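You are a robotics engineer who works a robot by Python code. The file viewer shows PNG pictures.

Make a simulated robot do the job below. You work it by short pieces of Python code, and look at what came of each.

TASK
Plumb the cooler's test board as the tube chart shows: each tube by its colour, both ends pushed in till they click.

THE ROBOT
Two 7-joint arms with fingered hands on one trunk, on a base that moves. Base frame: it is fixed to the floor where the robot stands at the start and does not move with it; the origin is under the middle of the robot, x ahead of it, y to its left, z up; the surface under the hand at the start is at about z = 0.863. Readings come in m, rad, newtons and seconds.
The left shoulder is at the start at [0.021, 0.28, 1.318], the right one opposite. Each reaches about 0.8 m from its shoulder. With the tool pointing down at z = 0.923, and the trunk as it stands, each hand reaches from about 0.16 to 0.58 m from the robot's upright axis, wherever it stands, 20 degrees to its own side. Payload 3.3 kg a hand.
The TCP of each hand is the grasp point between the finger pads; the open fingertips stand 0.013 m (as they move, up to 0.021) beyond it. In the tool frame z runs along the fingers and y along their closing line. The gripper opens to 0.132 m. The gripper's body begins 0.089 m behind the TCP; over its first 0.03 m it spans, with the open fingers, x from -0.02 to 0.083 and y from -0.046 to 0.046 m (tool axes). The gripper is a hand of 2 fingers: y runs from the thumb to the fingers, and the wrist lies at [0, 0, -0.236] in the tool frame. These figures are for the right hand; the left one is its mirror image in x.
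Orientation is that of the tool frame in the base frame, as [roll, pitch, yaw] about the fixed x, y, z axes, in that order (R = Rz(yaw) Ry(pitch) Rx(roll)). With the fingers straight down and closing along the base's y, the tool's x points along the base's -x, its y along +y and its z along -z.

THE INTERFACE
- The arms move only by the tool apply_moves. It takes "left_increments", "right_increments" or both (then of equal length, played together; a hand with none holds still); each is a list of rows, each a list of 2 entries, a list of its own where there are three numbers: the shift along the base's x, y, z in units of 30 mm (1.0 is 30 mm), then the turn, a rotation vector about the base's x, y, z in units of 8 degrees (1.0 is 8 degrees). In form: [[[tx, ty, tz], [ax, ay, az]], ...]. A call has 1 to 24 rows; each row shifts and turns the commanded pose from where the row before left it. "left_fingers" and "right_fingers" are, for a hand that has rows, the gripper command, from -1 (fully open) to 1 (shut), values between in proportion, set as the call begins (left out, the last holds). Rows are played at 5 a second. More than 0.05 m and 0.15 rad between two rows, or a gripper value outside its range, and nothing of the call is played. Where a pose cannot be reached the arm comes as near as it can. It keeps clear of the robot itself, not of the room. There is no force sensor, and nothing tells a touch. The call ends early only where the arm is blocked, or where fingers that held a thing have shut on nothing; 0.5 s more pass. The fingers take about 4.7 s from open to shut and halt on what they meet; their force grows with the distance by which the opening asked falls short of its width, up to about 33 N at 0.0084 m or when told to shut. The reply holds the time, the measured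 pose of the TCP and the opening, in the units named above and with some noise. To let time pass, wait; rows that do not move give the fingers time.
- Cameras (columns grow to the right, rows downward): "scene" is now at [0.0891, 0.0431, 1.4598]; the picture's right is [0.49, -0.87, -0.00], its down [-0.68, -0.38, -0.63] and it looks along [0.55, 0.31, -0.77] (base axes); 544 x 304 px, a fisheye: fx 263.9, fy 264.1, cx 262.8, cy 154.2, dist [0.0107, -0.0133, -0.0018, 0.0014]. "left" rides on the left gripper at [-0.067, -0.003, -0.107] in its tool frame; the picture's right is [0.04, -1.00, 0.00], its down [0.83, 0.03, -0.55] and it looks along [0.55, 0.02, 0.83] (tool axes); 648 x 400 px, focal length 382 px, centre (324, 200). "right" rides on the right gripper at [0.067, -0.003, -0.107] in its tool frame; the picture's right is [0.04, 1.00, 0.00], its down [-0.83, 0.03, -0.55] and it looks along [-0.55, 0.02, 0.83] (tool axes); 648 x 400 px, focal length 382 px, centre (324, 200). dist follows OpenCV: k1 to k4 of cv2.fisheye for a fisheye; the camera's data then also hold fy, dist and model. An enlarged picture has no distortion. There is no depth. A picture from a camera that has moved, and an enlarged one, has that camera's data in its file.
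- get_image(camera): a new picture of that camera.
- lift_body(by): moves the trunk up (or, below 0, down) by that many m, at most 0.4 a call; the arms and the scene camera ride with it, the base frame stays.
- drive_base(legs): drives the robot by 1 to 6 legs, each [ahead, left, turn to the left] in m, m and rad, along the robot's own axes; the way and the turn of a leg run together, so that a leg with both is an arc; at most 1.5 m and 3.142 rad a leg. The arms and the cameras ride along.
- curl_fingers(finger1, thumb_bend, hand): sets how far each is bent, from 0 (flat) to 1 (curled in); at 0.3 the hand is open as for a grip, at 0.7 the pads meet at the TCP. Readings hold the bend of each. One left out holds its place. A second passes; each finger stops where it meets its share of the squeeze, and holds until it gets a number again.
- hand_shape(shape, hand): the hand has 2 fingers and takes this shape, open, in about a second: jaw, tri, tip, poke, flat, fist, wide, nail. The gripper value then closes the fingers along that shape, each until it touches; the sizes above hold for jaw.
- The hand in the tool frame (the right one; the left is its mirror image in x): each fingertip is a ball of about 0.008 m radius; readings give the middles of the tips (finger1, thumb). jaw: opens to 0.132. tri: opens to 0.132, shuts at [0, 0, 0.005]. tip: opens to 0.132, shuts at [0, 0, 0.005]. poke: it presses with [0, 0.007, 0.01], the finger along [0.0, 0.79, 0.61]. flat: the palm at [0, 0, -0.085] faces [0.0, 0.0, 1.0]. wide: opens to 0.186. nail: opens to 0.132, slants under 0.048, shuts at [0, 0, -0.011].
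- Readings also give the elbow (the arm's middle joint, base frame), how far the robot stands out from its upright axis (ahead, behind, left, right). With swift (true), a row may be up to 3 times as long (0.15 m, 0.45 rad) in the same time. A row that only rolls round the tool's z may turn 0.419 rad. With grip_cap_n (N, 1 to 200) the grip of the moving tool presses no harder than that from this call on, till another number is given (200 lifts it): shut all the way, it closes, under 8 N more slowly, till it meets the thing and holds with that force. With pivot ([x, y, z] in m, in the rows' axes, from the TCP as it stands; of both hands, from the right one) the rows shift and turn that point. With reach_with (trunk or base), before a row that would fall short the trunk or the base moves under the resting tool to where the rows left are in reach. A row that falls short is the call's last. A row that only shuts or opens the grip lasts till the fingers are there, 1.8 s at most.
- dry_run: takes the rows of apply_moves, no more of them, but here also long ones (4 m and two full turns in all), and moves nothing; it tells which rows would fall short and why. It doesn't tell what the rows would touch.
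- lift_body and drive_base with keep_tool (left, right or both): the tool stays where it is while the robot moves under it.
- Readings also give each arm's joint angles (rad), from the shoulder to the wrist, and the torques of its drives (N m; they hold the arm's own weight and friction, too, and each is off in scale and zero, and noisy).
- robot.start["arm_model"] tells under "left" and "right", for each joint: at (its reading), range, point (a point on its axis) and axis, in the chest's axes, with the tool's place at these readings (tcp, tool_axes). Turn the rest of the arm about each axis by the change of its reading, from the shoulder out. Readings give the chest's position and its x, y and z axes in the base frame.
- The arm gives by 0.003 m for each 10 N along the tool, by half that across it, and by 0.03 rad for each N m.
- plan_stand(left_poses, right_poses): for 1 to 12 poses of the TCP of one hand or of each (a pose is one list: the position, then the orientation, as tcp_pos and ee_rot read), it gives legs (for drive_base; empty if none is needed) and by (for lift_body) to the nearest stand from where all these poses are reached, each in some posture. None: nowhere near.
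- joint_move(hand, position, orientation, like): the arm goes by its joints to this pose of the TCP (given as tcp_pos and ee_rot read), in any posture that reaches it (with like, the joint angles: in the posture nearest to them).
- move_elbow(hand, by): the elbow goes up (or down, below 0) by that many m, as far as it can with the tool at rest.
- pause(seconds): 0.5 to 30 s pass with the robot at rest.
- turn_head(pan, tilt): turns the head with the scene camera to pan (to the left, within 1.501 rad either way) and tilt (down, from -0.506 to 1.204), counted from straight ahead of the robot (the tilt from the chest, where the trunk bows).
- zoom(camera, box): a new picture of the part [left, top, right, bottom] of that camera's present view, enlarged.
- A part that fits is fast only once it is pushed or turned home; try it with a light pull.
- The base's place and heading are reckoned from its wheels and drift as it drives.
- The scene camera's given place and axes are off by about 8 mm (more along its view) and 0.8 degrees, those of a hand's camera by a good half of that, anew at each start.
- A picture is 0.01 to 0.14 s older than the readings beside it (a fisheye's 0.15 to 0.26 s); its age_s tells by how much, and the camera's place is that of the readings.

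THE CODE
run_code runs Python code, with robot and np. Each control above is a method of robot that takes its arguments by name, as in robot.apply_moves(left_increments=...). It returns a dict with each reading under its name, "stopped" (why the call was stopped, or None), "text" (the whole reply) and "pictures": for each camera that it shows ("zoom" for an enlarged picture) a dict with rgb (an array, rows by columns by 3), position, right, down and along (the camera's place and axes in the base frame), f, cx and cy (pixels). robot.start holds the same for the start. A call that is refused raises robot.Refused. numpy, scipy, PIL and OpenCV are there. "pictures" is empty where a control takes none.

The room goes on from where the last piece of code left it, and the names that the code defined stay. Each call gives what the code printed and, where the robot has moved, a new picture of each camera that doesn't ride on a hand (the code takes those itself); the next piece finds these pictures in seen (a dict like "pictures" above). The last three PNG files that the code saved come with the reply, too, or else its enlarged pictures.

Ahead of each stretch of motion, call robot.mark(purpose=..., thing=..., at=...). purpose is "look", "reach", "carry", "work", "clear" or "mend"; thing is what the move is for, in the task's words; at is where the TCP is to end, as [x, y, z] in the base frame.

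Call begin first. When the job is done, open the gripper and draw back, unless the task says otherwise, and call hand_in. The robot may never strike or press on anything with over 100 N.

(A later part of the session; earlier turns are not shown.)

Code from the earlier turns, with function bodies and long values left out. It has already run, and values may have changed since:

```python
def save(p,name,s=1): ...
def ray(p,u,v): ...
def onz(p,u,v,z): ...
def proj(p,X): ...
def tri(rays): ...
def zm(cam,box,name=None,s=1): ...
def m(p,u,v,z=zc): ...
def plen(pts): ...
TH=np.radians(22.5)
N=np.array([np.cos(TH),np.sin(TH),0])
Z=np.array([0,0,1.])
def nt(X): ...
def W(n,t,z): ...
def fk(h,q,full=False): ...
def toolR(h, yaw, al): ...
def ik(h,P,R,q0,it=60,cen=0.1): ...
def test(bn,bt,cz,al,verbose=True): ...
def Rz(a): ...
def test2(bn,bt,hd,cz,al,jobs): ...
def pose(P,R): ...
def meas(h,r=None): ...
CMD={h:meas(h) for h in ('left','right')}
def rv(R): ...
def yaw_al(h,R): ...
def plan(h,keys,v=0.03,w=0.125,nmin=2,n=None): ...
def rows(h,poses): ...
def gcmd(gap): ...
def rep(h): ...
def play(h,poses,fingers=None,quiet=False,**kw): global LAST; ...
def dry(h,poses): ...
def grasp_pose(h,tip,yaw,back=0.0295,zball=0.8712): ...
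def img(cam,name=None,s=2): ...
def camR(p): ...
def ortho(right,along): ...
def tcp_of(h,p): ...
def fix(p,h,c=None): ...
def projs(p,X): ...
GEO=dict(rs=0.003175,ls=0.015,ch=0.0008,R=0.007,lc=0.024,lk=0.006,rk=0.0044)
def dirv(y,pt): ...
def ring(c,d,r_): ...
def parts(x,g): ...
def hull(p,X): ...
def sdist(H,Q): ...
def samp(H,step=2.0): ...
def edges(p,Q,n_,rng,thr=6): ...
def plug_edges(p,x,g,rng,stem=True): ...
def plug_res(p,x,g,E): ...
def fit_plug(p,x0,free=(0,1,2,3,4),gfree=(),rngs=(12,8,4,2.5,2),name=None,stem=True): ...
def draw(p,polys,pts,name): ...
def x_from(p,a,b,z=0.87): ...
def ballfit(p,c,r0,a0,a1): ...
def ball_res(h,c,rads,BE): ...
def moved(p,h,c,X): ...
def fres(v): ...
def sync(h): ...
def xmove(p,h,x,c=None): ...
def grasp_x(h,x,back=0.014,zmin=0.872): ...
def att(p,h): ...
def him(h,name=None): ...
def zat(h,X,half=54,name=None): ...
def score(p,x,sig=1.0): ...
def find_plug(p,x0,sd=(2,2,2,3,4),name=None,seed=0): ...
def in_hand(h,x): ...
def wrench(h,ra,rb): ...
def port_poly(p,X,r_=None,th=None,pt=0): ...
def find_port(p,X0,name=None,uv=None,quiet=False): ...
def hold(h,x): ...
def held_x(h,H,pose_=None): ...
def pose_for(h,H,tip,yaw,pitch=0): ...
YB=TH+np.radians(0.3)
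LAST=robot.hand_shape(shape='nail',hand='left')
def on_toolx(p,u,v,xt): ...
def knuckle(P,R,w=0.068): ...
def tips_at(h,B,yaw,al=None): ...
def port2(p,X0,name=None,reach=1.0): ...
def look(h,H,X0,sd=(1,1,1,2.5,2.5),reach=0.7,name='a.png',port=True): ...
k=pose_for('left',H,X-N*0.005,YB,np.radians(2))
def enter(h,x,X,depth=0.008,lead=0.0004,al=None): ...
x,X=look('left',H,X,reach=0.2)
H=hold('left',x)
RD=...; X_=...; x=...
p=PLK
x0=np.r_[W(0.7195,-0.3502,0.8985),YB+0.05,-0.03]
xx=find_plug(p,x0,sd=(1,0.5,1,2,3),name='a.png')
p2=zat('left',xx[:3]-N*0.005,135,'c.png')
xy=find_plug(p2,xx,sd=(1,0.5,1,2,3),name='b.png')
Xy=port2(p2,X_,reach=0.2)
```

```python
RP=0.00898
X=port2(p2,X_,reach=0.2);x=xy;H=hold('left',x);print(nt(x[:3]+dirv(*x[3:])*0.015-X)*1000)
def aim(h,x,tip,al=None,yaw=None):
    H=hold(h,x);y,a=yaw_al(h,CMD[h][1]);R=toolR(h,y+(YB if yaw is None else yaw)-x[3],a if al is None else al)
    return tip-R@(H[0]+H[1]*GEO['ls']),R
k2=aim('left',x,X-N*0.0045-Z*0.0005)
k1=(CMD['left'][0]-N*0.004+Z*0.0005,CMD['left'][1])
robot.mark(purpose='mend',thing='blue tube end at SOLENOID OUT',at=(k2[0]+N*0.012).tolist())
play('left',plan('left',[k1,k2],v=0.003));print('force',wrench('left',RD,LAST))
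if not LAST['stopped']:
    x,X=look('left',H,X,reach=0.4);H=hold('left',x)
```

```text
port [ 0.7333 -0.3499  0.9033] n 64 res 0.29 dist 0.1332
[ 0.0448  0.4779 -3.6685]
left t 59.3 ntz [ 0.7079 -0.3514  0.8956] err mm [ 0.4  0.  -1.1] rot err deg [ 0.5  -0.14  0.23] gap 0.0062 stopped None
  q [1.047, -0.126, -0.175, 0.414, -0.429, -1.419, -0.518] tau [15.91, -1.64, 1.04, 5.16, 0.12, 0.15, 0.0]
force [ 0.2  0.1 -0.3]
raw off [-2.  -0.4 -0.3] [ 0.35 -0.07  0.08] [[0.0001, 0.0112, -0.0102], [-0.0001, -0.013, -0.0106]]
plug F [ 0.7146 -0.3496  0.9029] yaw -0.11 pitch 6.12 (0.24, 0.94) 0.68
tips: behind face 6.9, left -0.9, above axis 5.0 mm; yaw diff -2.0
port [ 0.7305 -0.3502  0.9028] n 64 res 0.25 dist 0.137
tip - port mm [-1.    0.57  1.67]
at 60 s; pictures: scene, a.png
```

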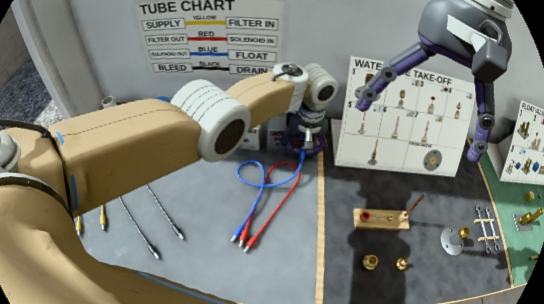

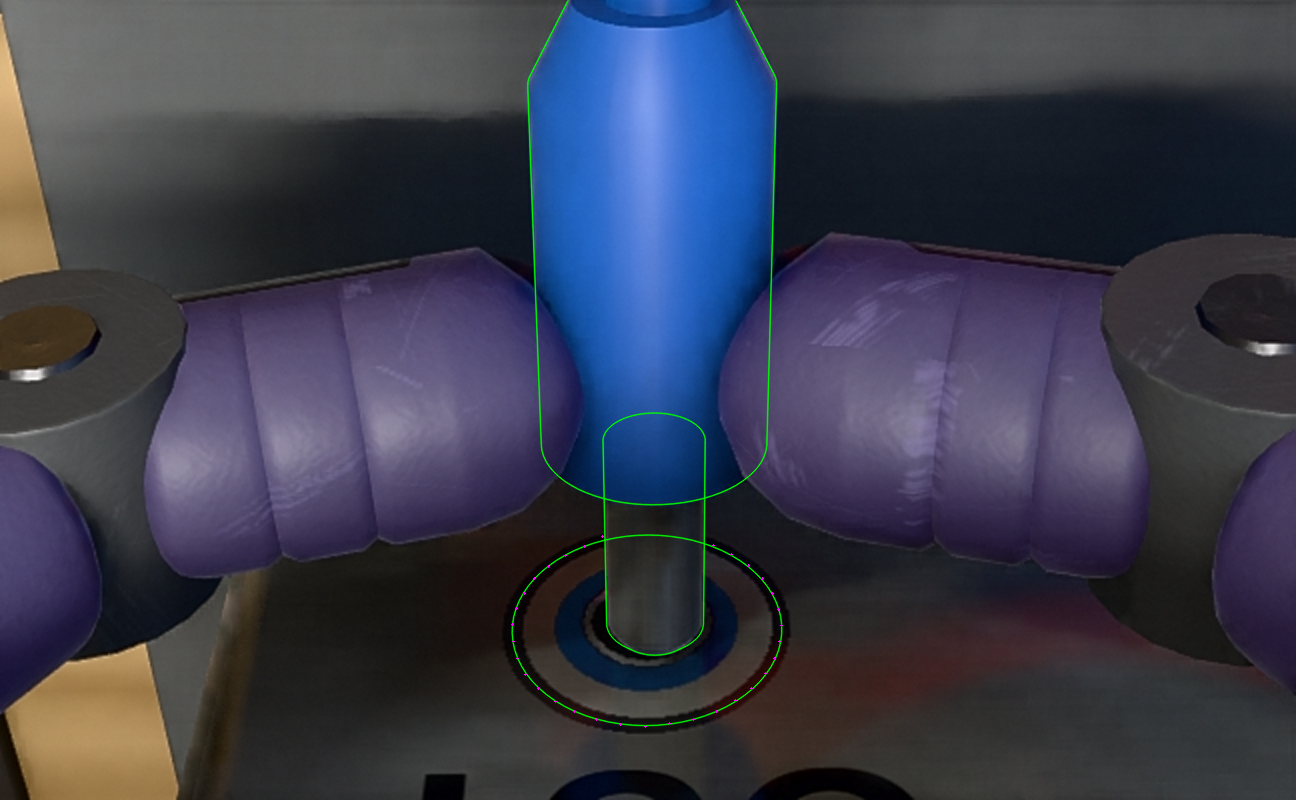

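```python
def terr(x,X): return nt(x[:3]+dirv(*x[3:])*GEO['ls']-X)
def shift(h,dn,dt,dz,v=0.003,**kw):
    P,R=CMD[h];return play(h,plan(h,[(P+W(dn,dt,dz),R)],v=v,nmin=1),**kw)
x,X=look('left',H,X,reach=0.2);H=hold('left',x)
for i in range(3):
    e=terr(x,X)
    if not OK or np.hypot(e[1],e[2])<0.0006 or LAST['stopped']:break
    shift('left',0,-e[1],-e[2]);x,X=look('left',H,X,reach=0.3);H=hold('left',x)
e=terr(x,X)
if OK and np.hypot(e[1],e[2])<0.0008 and not LAST['stopped']:
    P,R=CMD['left'];RD=LAST
    robot.mark(purpose='work',thing='push blue tube end into SOLENOID OUT',at=(P+N*0.008).tolist())
    up=0.022*np.tan(x[4])
    play('left',plan('left',[(P+W(0.004,0,0),R),(P+W(0.008,0,up*0.6),R)],v=0.002));print('force',wrench('left',RD,LAST))
    p=zat('left',X-N*0.012,122,'b.png')
```

```text
raw off [-2.  -0.5 -0.4] [ 0.35 -0.07  0.07] [[0.0001, 0.0112, -0.0102], [-0.0001, -0.013, -0.0106]]
plug F [ 0.7146 -0.3497  0.903 ] yaw -0.32 pitch 6.64 (0.24, 0.96) 0.68
tips: behind face 6.9, left -0.9, above axis 5.0 mm; yaw diff -2.2
port [ 0.7306 -0.3501  0.9028] n 63 res 0.24 dist 0.1371
tip - port mm [-1.07  0.34  1.91]
left t 66.0 ntz [ 0.7079 -0.3527  0.8956] err mm [ 0.4 -0.9  0.8] rot err deg [ 0.21 -0.04  0.17] gap 0.0077 stopped None
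  q [1.052, -0.126, -0.176, 0.396, -0.417, -1.407, -0.531] tau [15.48, -2.0, 0.7, 5.4, 0.0, 0.05, 0.05]
raw off [0.  2.1 0.7] [ 0.49 -0.12  0.2 ] [[-0.0006, 0.0112, -0.0111], [-0.0001, -0.0136, -0.0112]]
plug F [ 0.7147 -0.3498  0.9013] yaw -0.49 pitch 7.38 (0.25, 0.96) 0.69
tips: behind face 7.2, left -0.8, above axis 5.6 mm; yaw diff -2.3
port [ 0.7301 -0.3508  0.9025] n 63 res 0.21 dist 0.1356
tip - port mm [-0.54  0.87  0.7 ]
left t 68.7 ntz [ 0.7084 -0.3536  0.8935] err mm [ 0.9 -1.  -0.6] rot err deg [ 0.21 -0.04  0.17] gap 0.0077 stopped None
  q [1.059, -0.131, -0.18, 0.377, -0.4, -1.395, -0.545] tau [15.99, -2.29, 0.9, 5.42, 0.02, 0.07, 0.08]
raw off [0.6 1.  1.1] [ 0.33 -0.08  0.18] [[-0.0006, 0.0112, -0.0111], [-0.0001, -0.0136, -0.0112]]
plug F [ 0.7147 -0.3509  0.9005] yaw -0.81 pitch 7.58 (0.25, 0.97) 0.69
tips: behind face 7.2, left -0.6, above axis 5.8 mm; yaw diff -2.7
port [ 0.7301 -0.3502  0.9025] n 63 res 0.25 dist 0.1351
tip - port mm [-0.47 -0.87 -0.01]
left t 71.3 ntz [ 0.7078 -0.3527  0.8938] err mm [ 0.3 -1.  -0.3] rot err deg [ 0.5  -0.2   0.18] gap 0.0077 stopped None
  q [1.054, -0.127, -0.178, 0.387, -0.41, -1.401, -0.536] tau [15.52, -1.39, 1.23, 5.46, 0.0, 0.09, 0.05]
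raw off [0.2 0.5 0.6] [ 0.29 -0.08  0.11] [[-0.0006, 0.0112, -0.0111], [-0.0001, -0.0135, -0.0109]]
plug F [ 0.7147 -0.35    0.9005] yaw -0.6 pitch 7.54 (0.25, 0.97) 0.69
tips: behind face 7.2, left -0.6, above axis 5.6 mm; yaw diff -2.5
port [ 0.7302 -0.3505  0.9026] n 63 res 0.22 dist 0.1351
tip - port mm [-0.58  0.29 -0.12]
left t 74.1 ntz [ 0.7145 -0.3533  0.896 ] err mm [-1.1 -1.6  0.1] rot err deg [0.43 0.14 0.12] gap 0.0067 stopped None
  q [1.115, -0.166, -0.148, 0.257, -0.166, -1.349, -0.766] tau [18.07, -1.17, 0.11, 6.8, 0.31, 1.01, 0.09]
force [-4.4  1.  -0.9]
at 74 s; pictures: scene, a.png, b.png
```

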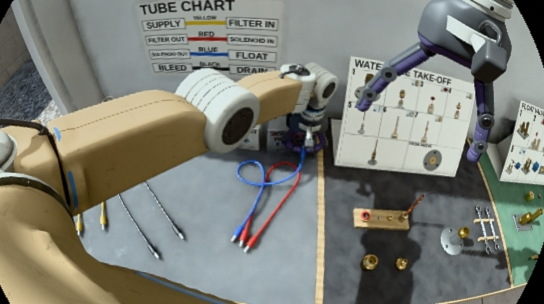

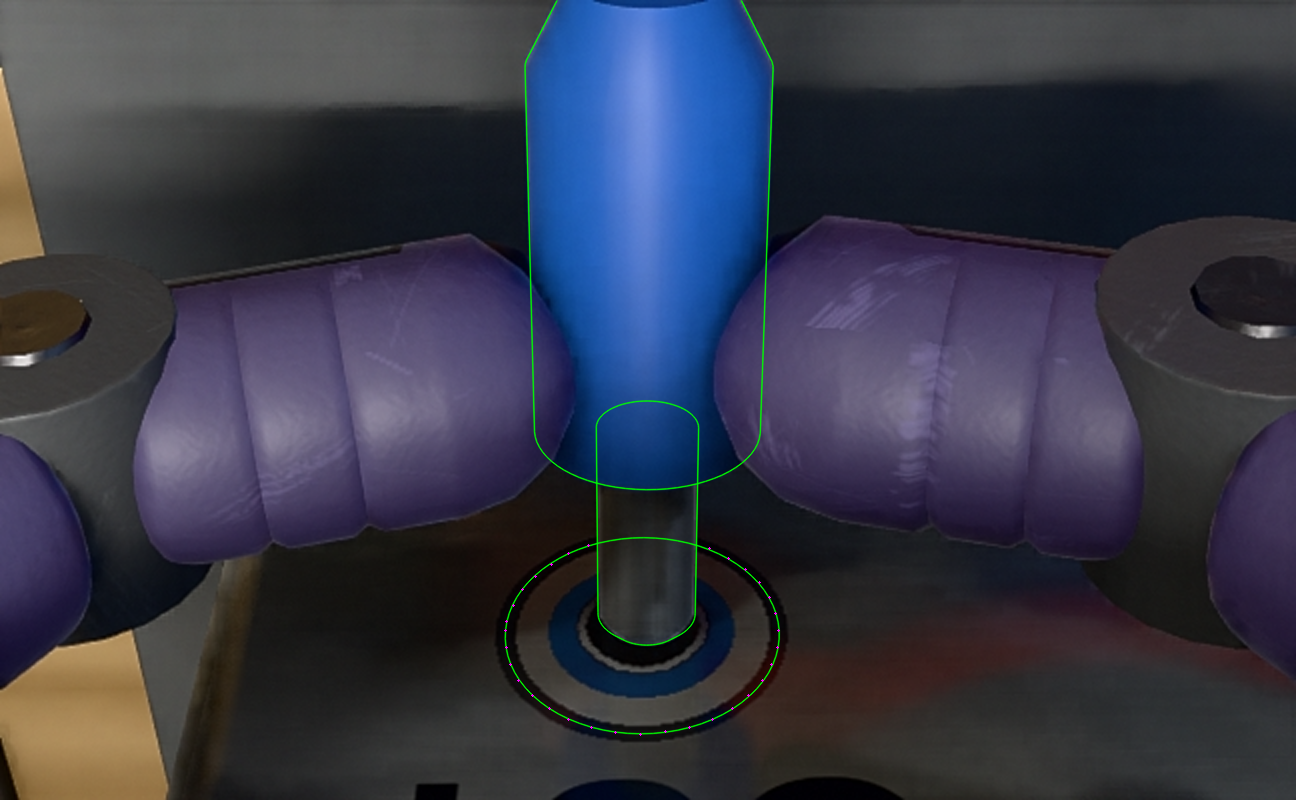

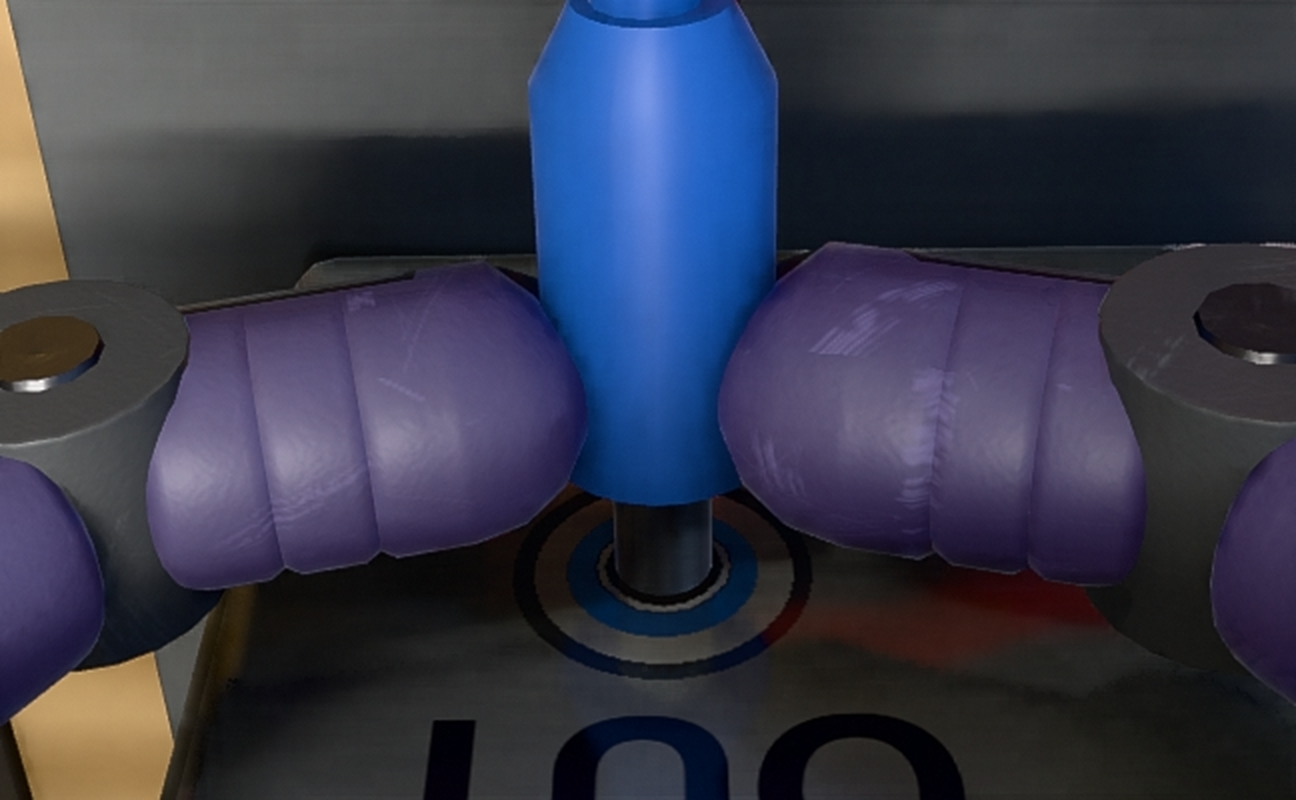

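```python
def seated(h,X0,gap0,name='a.png',reach=0.35):
    """sleeve-only fit; returns plug pose, port, and the gap between the sleeve's face and the block"""
    p=zat(h,X0-N*(gap0+0.006),125);X=port2(p,X0,reach=reach);best=None
    for dg in (-0.003,-0.0015,0,0.0015,0.003):
        x,g,E,q=fit_plug(p,np.r_[X-N*(gap0+dg),YB,0.02],rngs=(8,5,3,2),stem=False);n_in=q[1]*len(E[0])
        if best is None or n_in>best[0]:best=(n_in,x,E,q)
    _,x,E,q=best;draw(p,[hull(p,parts(x,GEO)[0]),port_poly(p,X)],E[0],name);save(p,'c.png',2)
    print('F - port mm',(nt(x[:3]-X)*1000).round(2),'yaw',np.degrees(x[3]-TH).round(1),'pitch',np.degrees(x[4]).round(1),q,len(E[0]));in_hand(h,x)
    return x,X
x,X=seated('left',X,0.009)
```

```text
port [ 0.732  -0.3497  0.9028] n 58 res 0.2 dist 0.132
F - port mm [-10.22  -0.08  -0.84] yaw 0.7 pitch 5.1 (0.24, 0.95) 216
tips: behind face 6.5, left -0.8, above axis 5.5 mm; yaw diff -1.2
at 74 s; pictures: a.png, c.png
```

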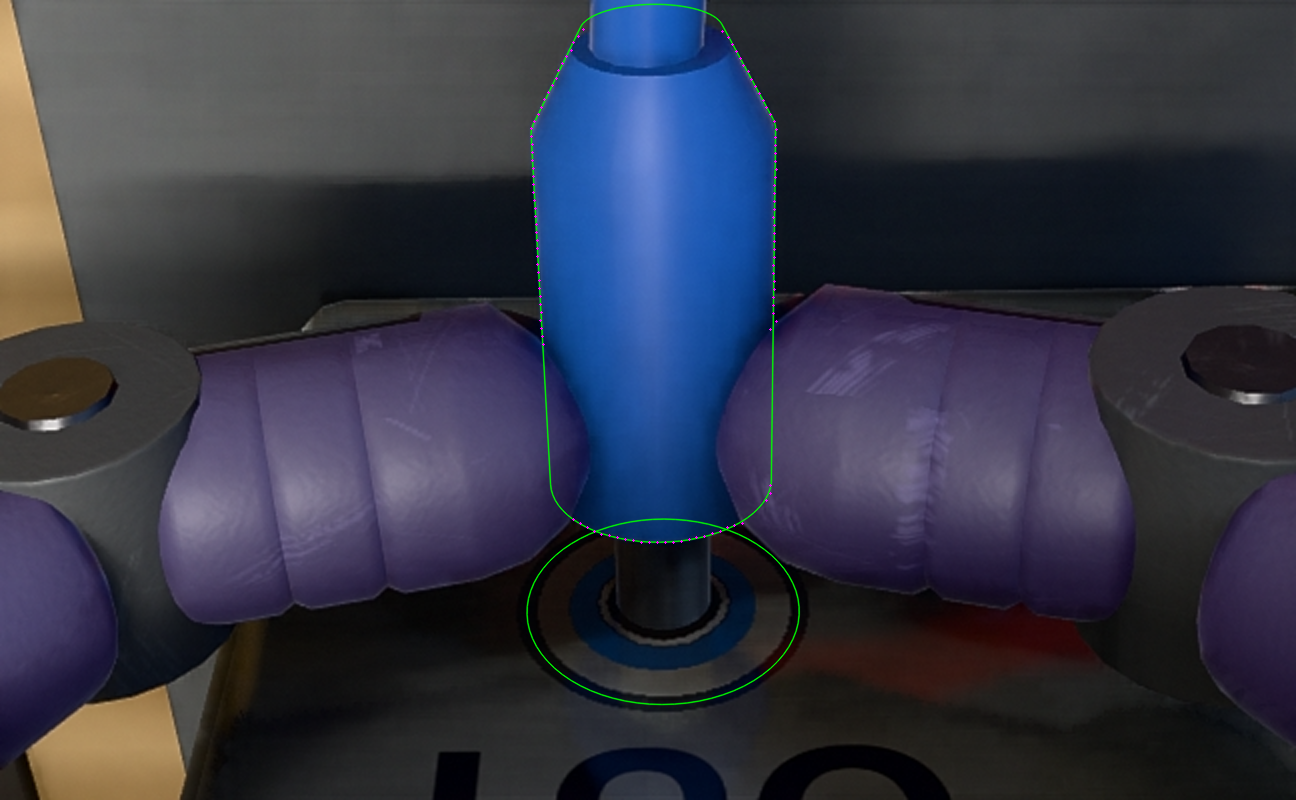

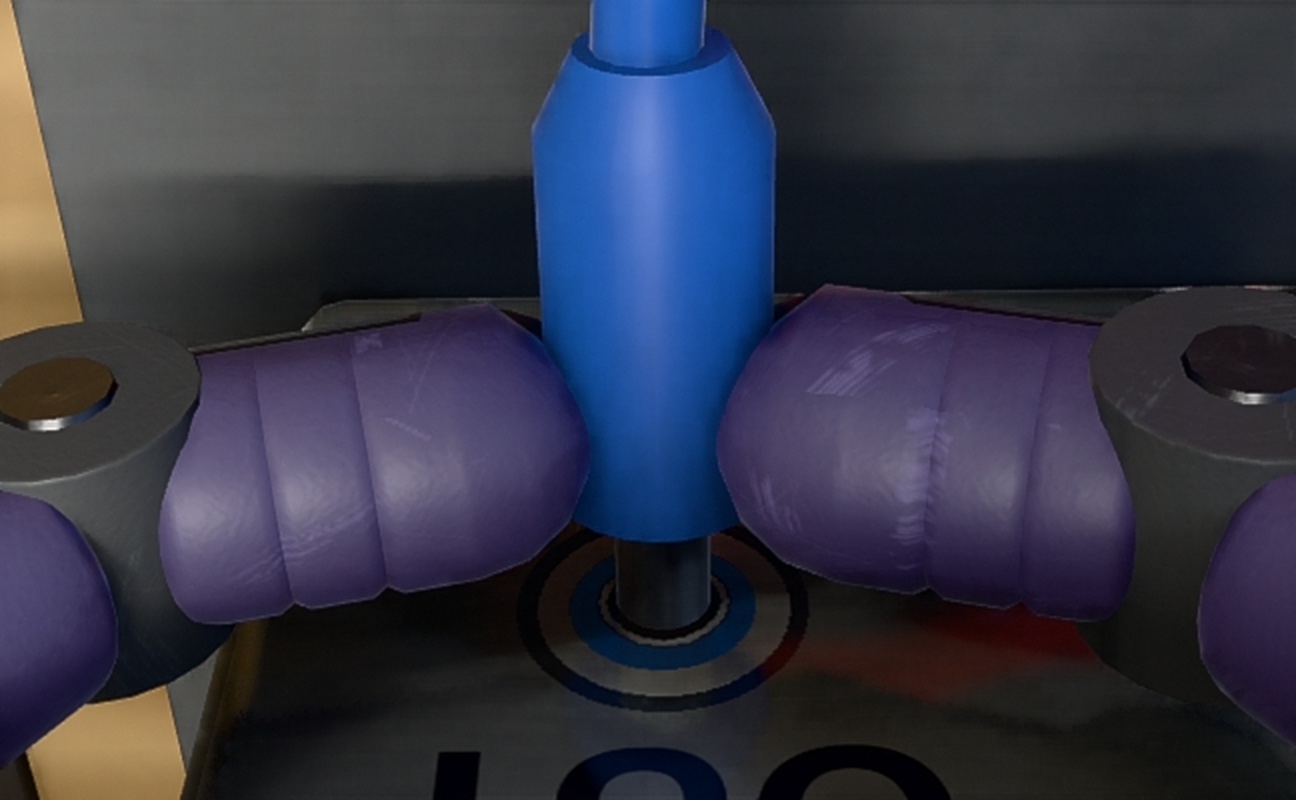

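```python
def about_tips(h,dn,dt,dz,al=None,yaw=None,below=0.0):
    P,R=CMD[h];b=np.mean(LAST[h+'_fingertips'],axis=0)+[0,0,below];y,a=yaw_al(h,R)
    R2=toolR(h,y if yaw is None else yaw,a if al is None else al);return P+R@b+W(dn,dt,dz)-R2@b,R2
ks=[about_tips('left',0.001,0,0.0014,al=np.radians(3),below=0.003),about_tips('left',0.0062,0,0.0018,al=np.radians(6),below=0.003)]
robot.mark(purpose='work',thing='push blue tube end into SOLENOID OUT',at=ks[-1][0].tolist())
play('left',plan('left',ks,v=0.002));print('force',wrench('left',RD,LAST))
x,X=seated('left',X,0.006)
```

```text
left t 75.9 ntz [ 0.7201 -0.3537  0.898 ] err mm [-2.3 -2.   0.2] rot err deg [ 0.21 -0.01 -0.39] gap 0.006 stopped None
  q [0.974, -0.124, -0.216, 0.559, -0.305, -1.436, -0.618] tau [19.26, 1.03, 0.6, 8.13, 0.74, 0.95, 0.08]
force [-7.1 -0.9 -3.3]
port [ 0.731  -0.3504  0.9053] n 22 res 0.17 dist 0.1272
F - port mm [-3.2   0.17 -2.14] yaw 0.5 pitch 1.2 (0.22, 0.96) 188
tips: behind face 6.7, left -0.1, above axis 5.2 mm; yaw diff -1.4
at 76 s; pictures: scene, a.png, c.png
```

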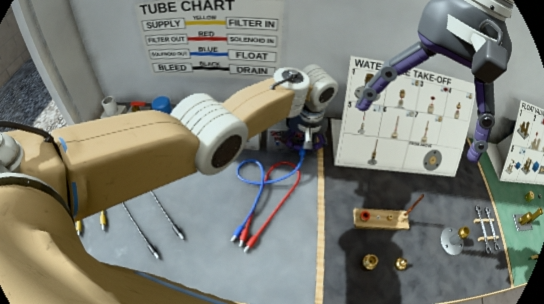

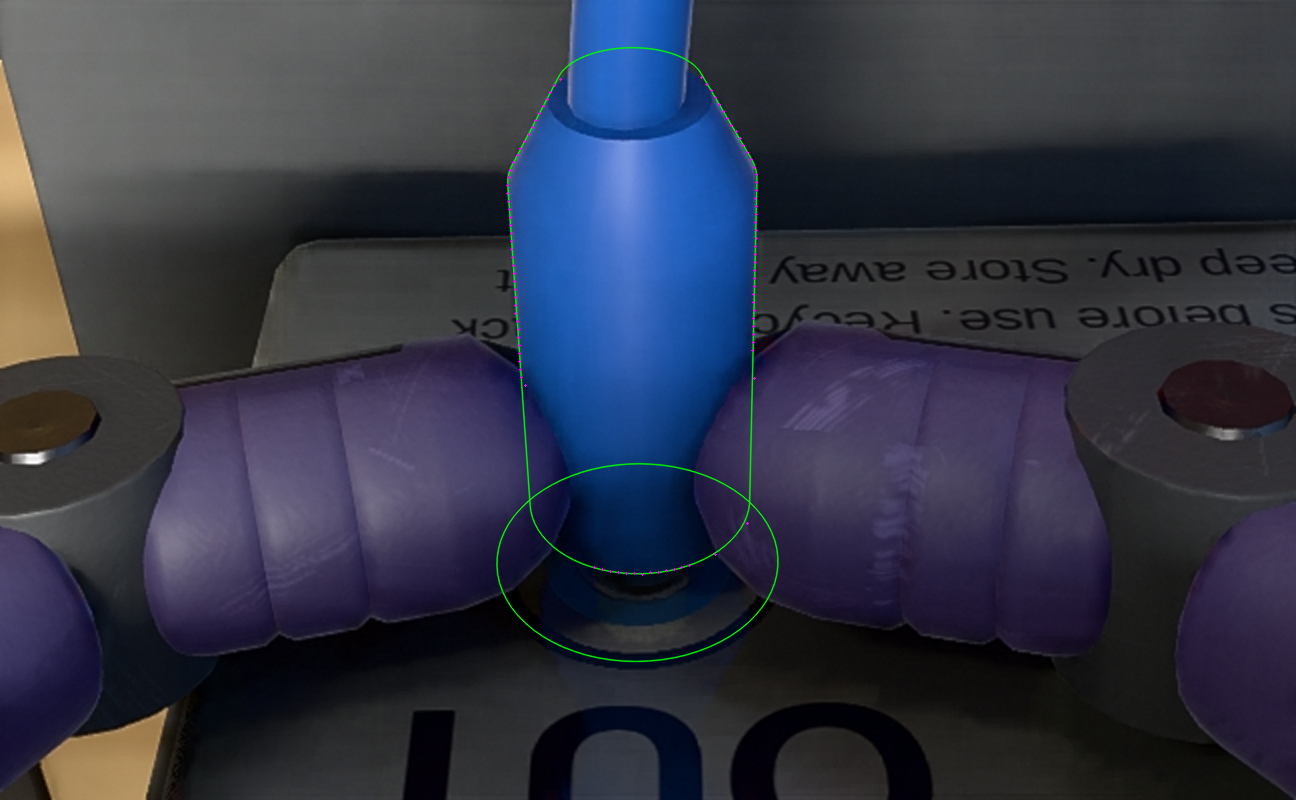

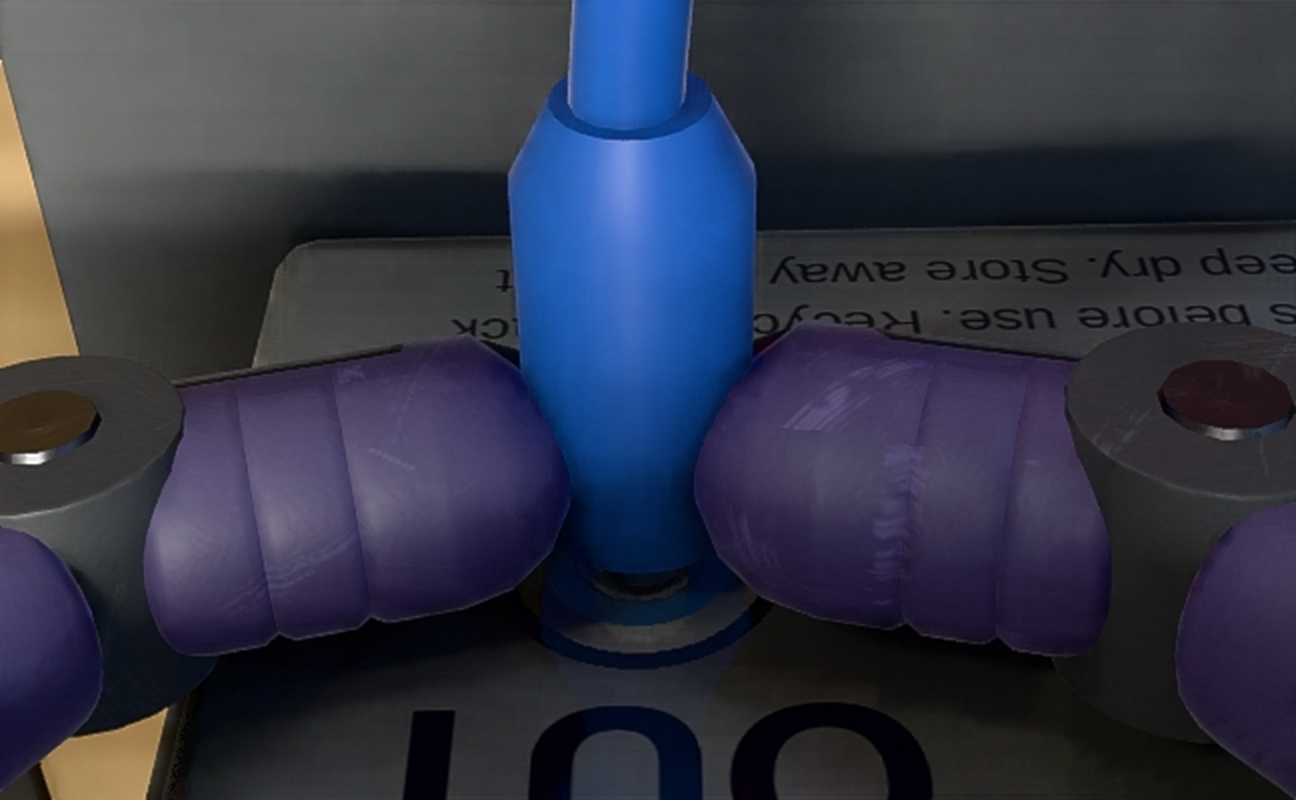

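```python
Xu=W(0.7302,-0.3505,0.9026)
P,R=CMD['left'];k=tips_at('left',Xu-N*0.0215-Z*0.0008,YB,np.radians(14))
robot.mark(purpose='mend',thing='blue tube end, grip farther back',at=k[0].tolist())
pre=[(P-N*0.001,R),(P-N*0.002,R),(P-N*0.0028,R)];c0=CMD['left'];CMD['left']=pre[-1];ps=pre+plan('left',[k],v=0.005,w=0.06);CMD['left']=c0
play('left',ps,fingers=gcmd(0.024));RD=LAST
x,X=seated('left',Xu,0.005)
```

```text
left t 78.6 ntz [ 0.7091 -0.3498  0.8924] err mm [-2.2  1.   1. ] rot err deg [ 0.26 -0.27  0.07] gap 0.0226 stopped None
  q [0.761, -0.066, -0.353, 0.951, -0.346, -1.496, -0.503] tau [14.28, -2.71, 1.65, 5.27, 0.18, 0.26, 0.0]
port [ 0.7327 -0.3517  0.9023] n 49 res 0.26 dist 0.1373
F - port mm [-5.16  0.3  -0.29] yaw -0.7 pitch 1.7 (0.24, 0.98) 252
tips: behind face 18.9, left 0.5, above axis 0.5 mm; yaw diff -1.0
at 79 s; pictures: scene, a.png, c.png
```

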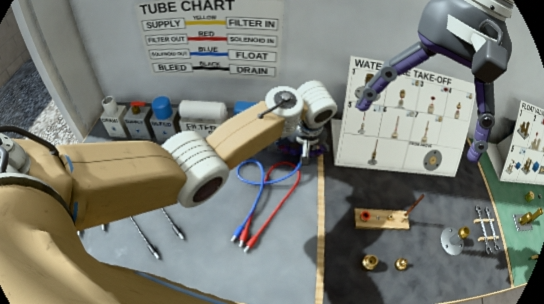

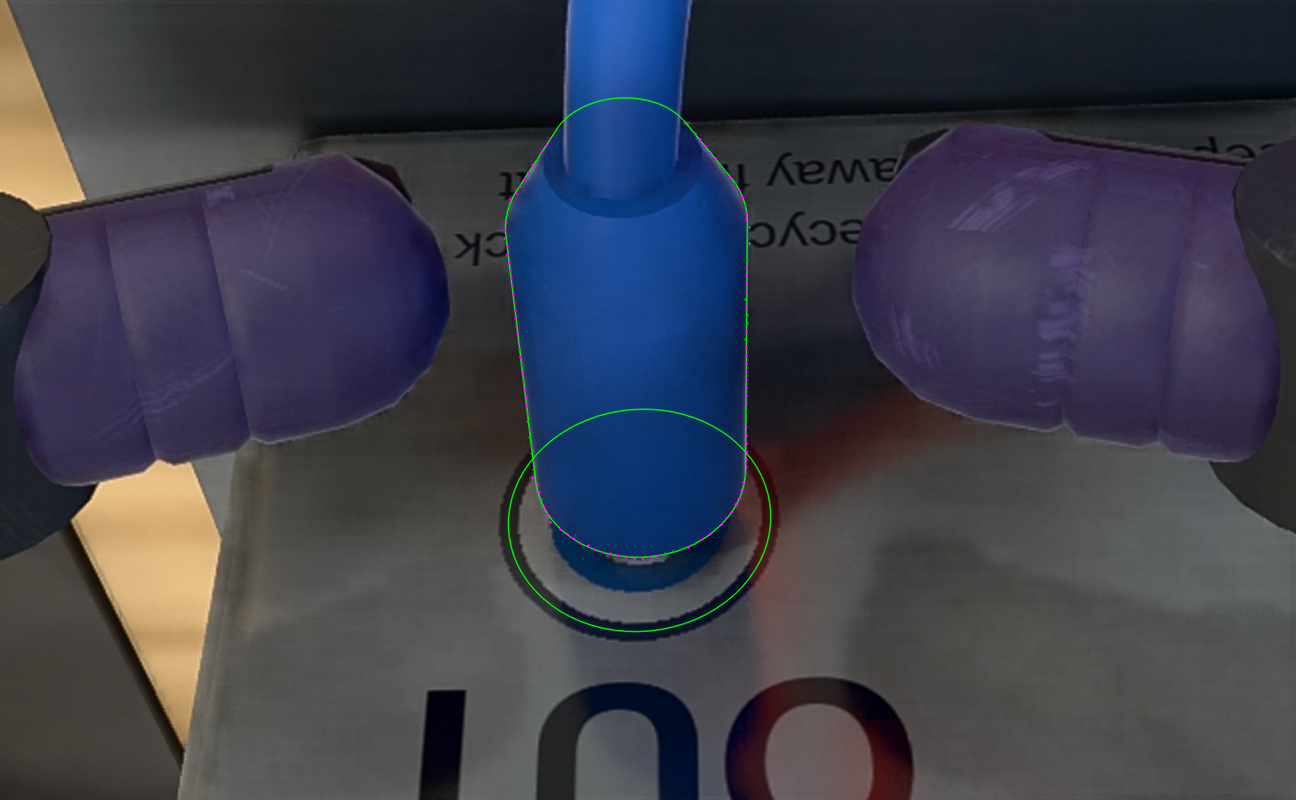

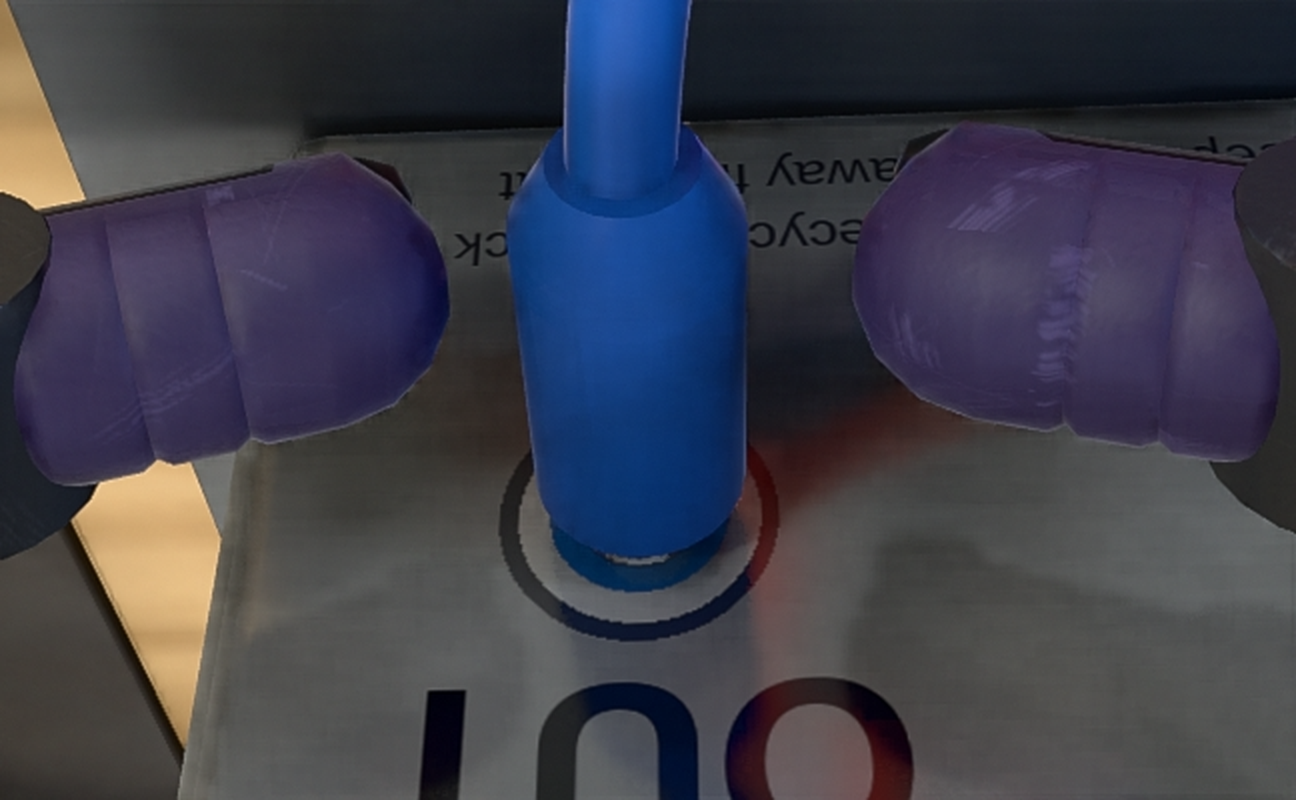

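```python
P,R=CMD['left']
robot.mark(purpose='work',thing='push blue tube end home in SOLENOID OUT',at=(P+N*0.007).tolist())
k=(P+W(0.0007,-0.0004,-0.001),R)
play('left',[k,k,k,k],fingers=1,grip_cap_n=30);print('force',wrench('left',RD,LAST),LAST['left_fingertips'])
shift('left',0.0095,0,0.0004,v=0.0025);print('force',wrench('left',RD,LAST),LAST['left_fingertips'])
x,X=seated('left',X+N*0.003,0.001,reach=0.5)
```

```text
left t 80.4 ntz [ 0.7096 -0.3505  0.89  ] err mm [-2.4  0.7 -0.4] rot err deg [ 0.31 -0.27  0.02] gap 0.0088 stopped None
  q [0.77, -0.068, -0.354, 0.932, -0.342, -1.487, -0.506] tau [16.09, -1.16, 1.45, 6.13, 0.56, 0.7, 0.02]
force [-4.2 -0.2 -0.6] [[0.0001, 0.0111, -0.0118], [-0.0012, -0.0116, -0.0133]]
left t 81.9 ntz [ 0.7159 -0.3519  0.8901] err mm [-5.5 -0.7 -0.7] rot err deg [ 0.42 -0.09  0.05] gap 0.0091 stopped None
  q [0.81, -0.073, -0.36, 0.855, -0.33, -1.45, -0.517] tau [20.7, 1.23, 2.22, 8.26, 1.45, 2.36, -0.03]
force [-15.3   1.7  -0.9] [[-0.0003, 0.0114, -0.0121], [-0.0012, -0.0116, -0.0133]]
port [ 0.737  -0.3506  0.9029] n 40 res 0.13 dist 0.1317
F - port mm [-0.29  0.24  0.08] yaw -0.1 pitch 0.3 (0.27, 0.89) 214
tips: behind face 19.0, left -0.7, above axis 0.1 mm; yaw diff -0.4
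at 82 s; pictures: scene, a.png, c.png
```

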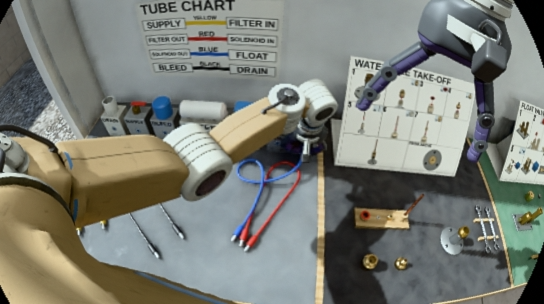

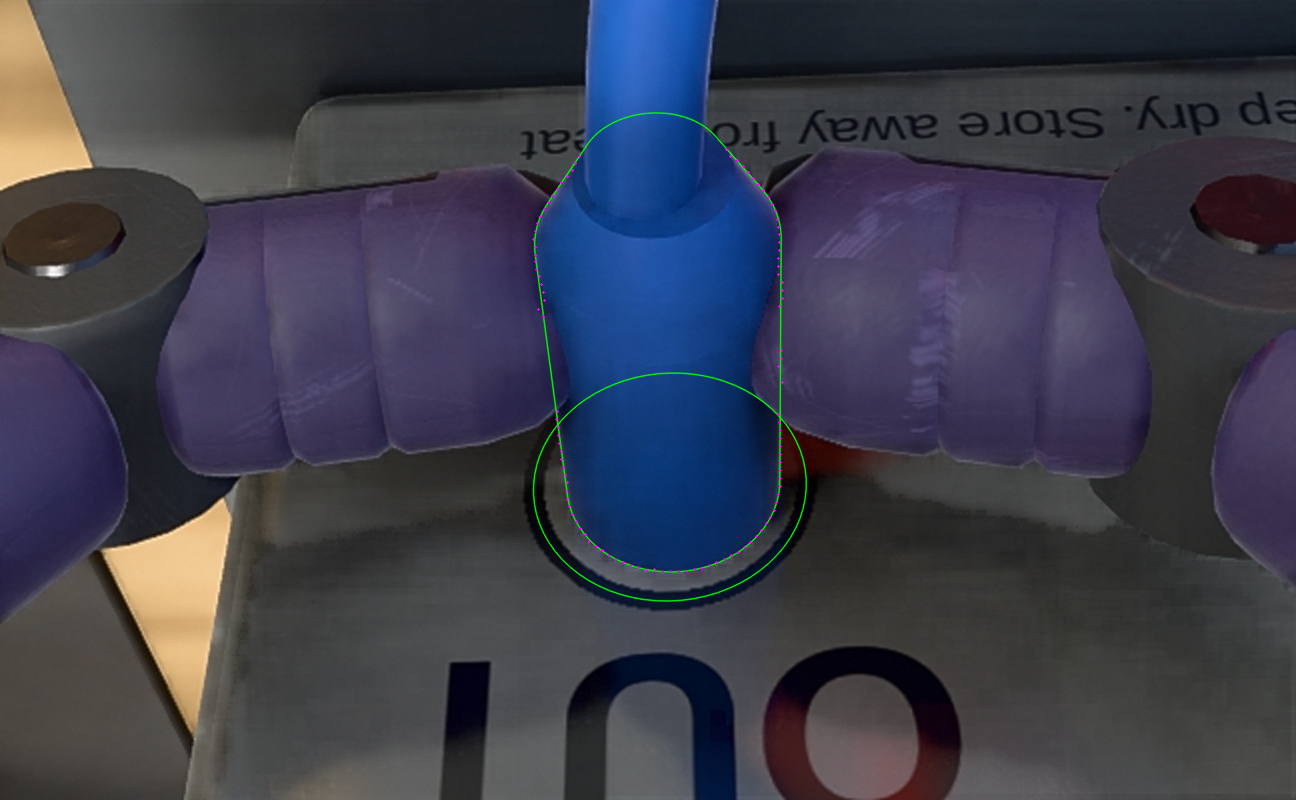

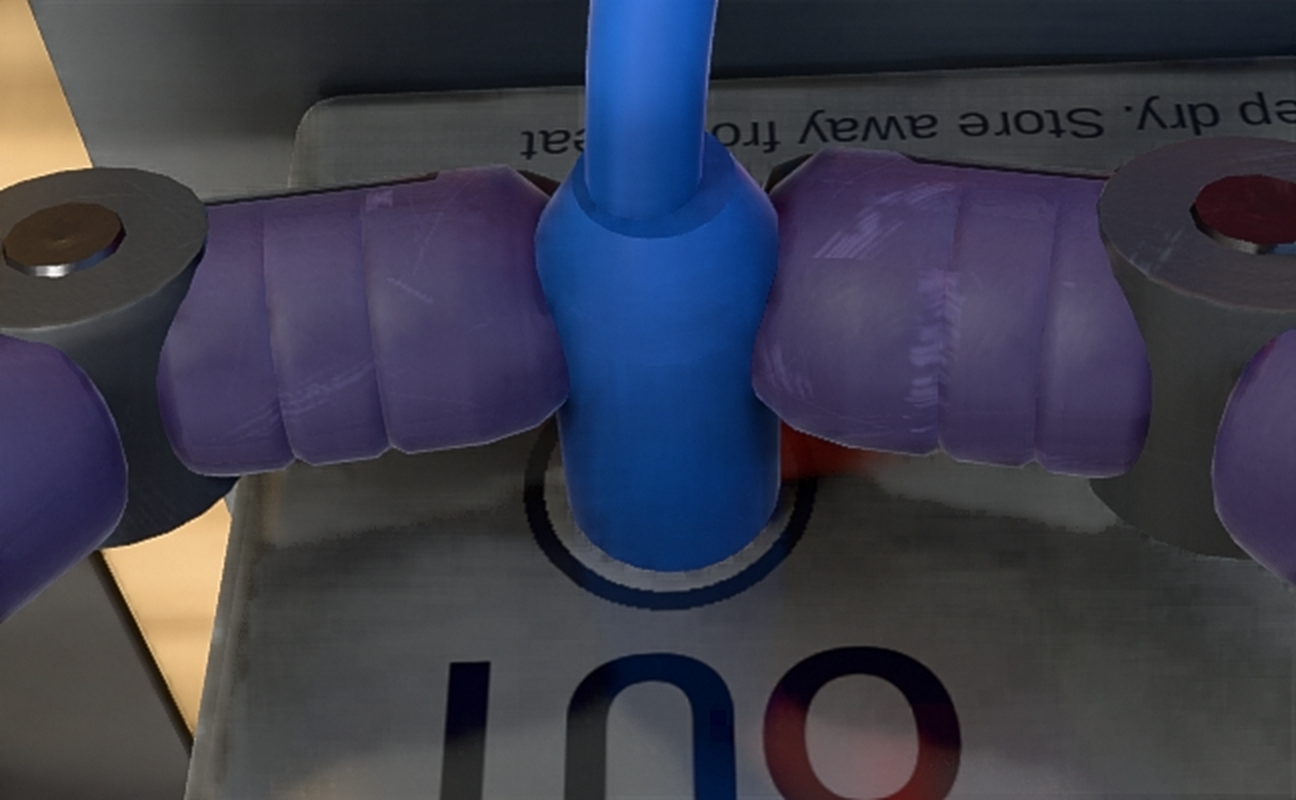

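```python
robot.mark(purpose='work',thing='light pull on blue tube end in SOLENOID OUT',at=(CMD['left'][0]-N*0.008).tolist())
shift('left',-0.008,0,0,v=0.003);print('force',wrench('left',RD,LAST),LAST['left_fingertips'])
x,X=seated('left',X-N*0.008,0.001,reach=0.5)
SZ=zm('scene',[215,140,335,260],'b.png',2)
```

```text
left t 83.1 ntz [ 0.7146 -0.3513  0.8909] err mm [ 1.1 -0.1  0.1] rot err deg [ 0.26 -0.21  0.24] gap 0.0087 stopped None
  q [0.785, -0.07, -0.356, 0.908, -0.337, -1.475, -0.508] tau [14.22, -3.52, 1.28, 6.34, -0.08, 0.15, -0.01]
force [ 2.7  0.5 -2.8] [[-0.0002, 0.0111, -0.0124], [-0.0012, -0.0116, -0.0133]]
port [ 0.7299 -0.3504  0.9022] n 40 res 0.15 dist 0.1328
F - port mm [ 0.79  0.15 -0.4 ] yaw 0.3 pitch 0.8 (0.31, 0.84) 208
tips: behind face 20.9, left -0.6, above axis 1.7 mm; yaw diff 0.0
at 83 s; pictures: scene, a.png, c.png, b.png
```

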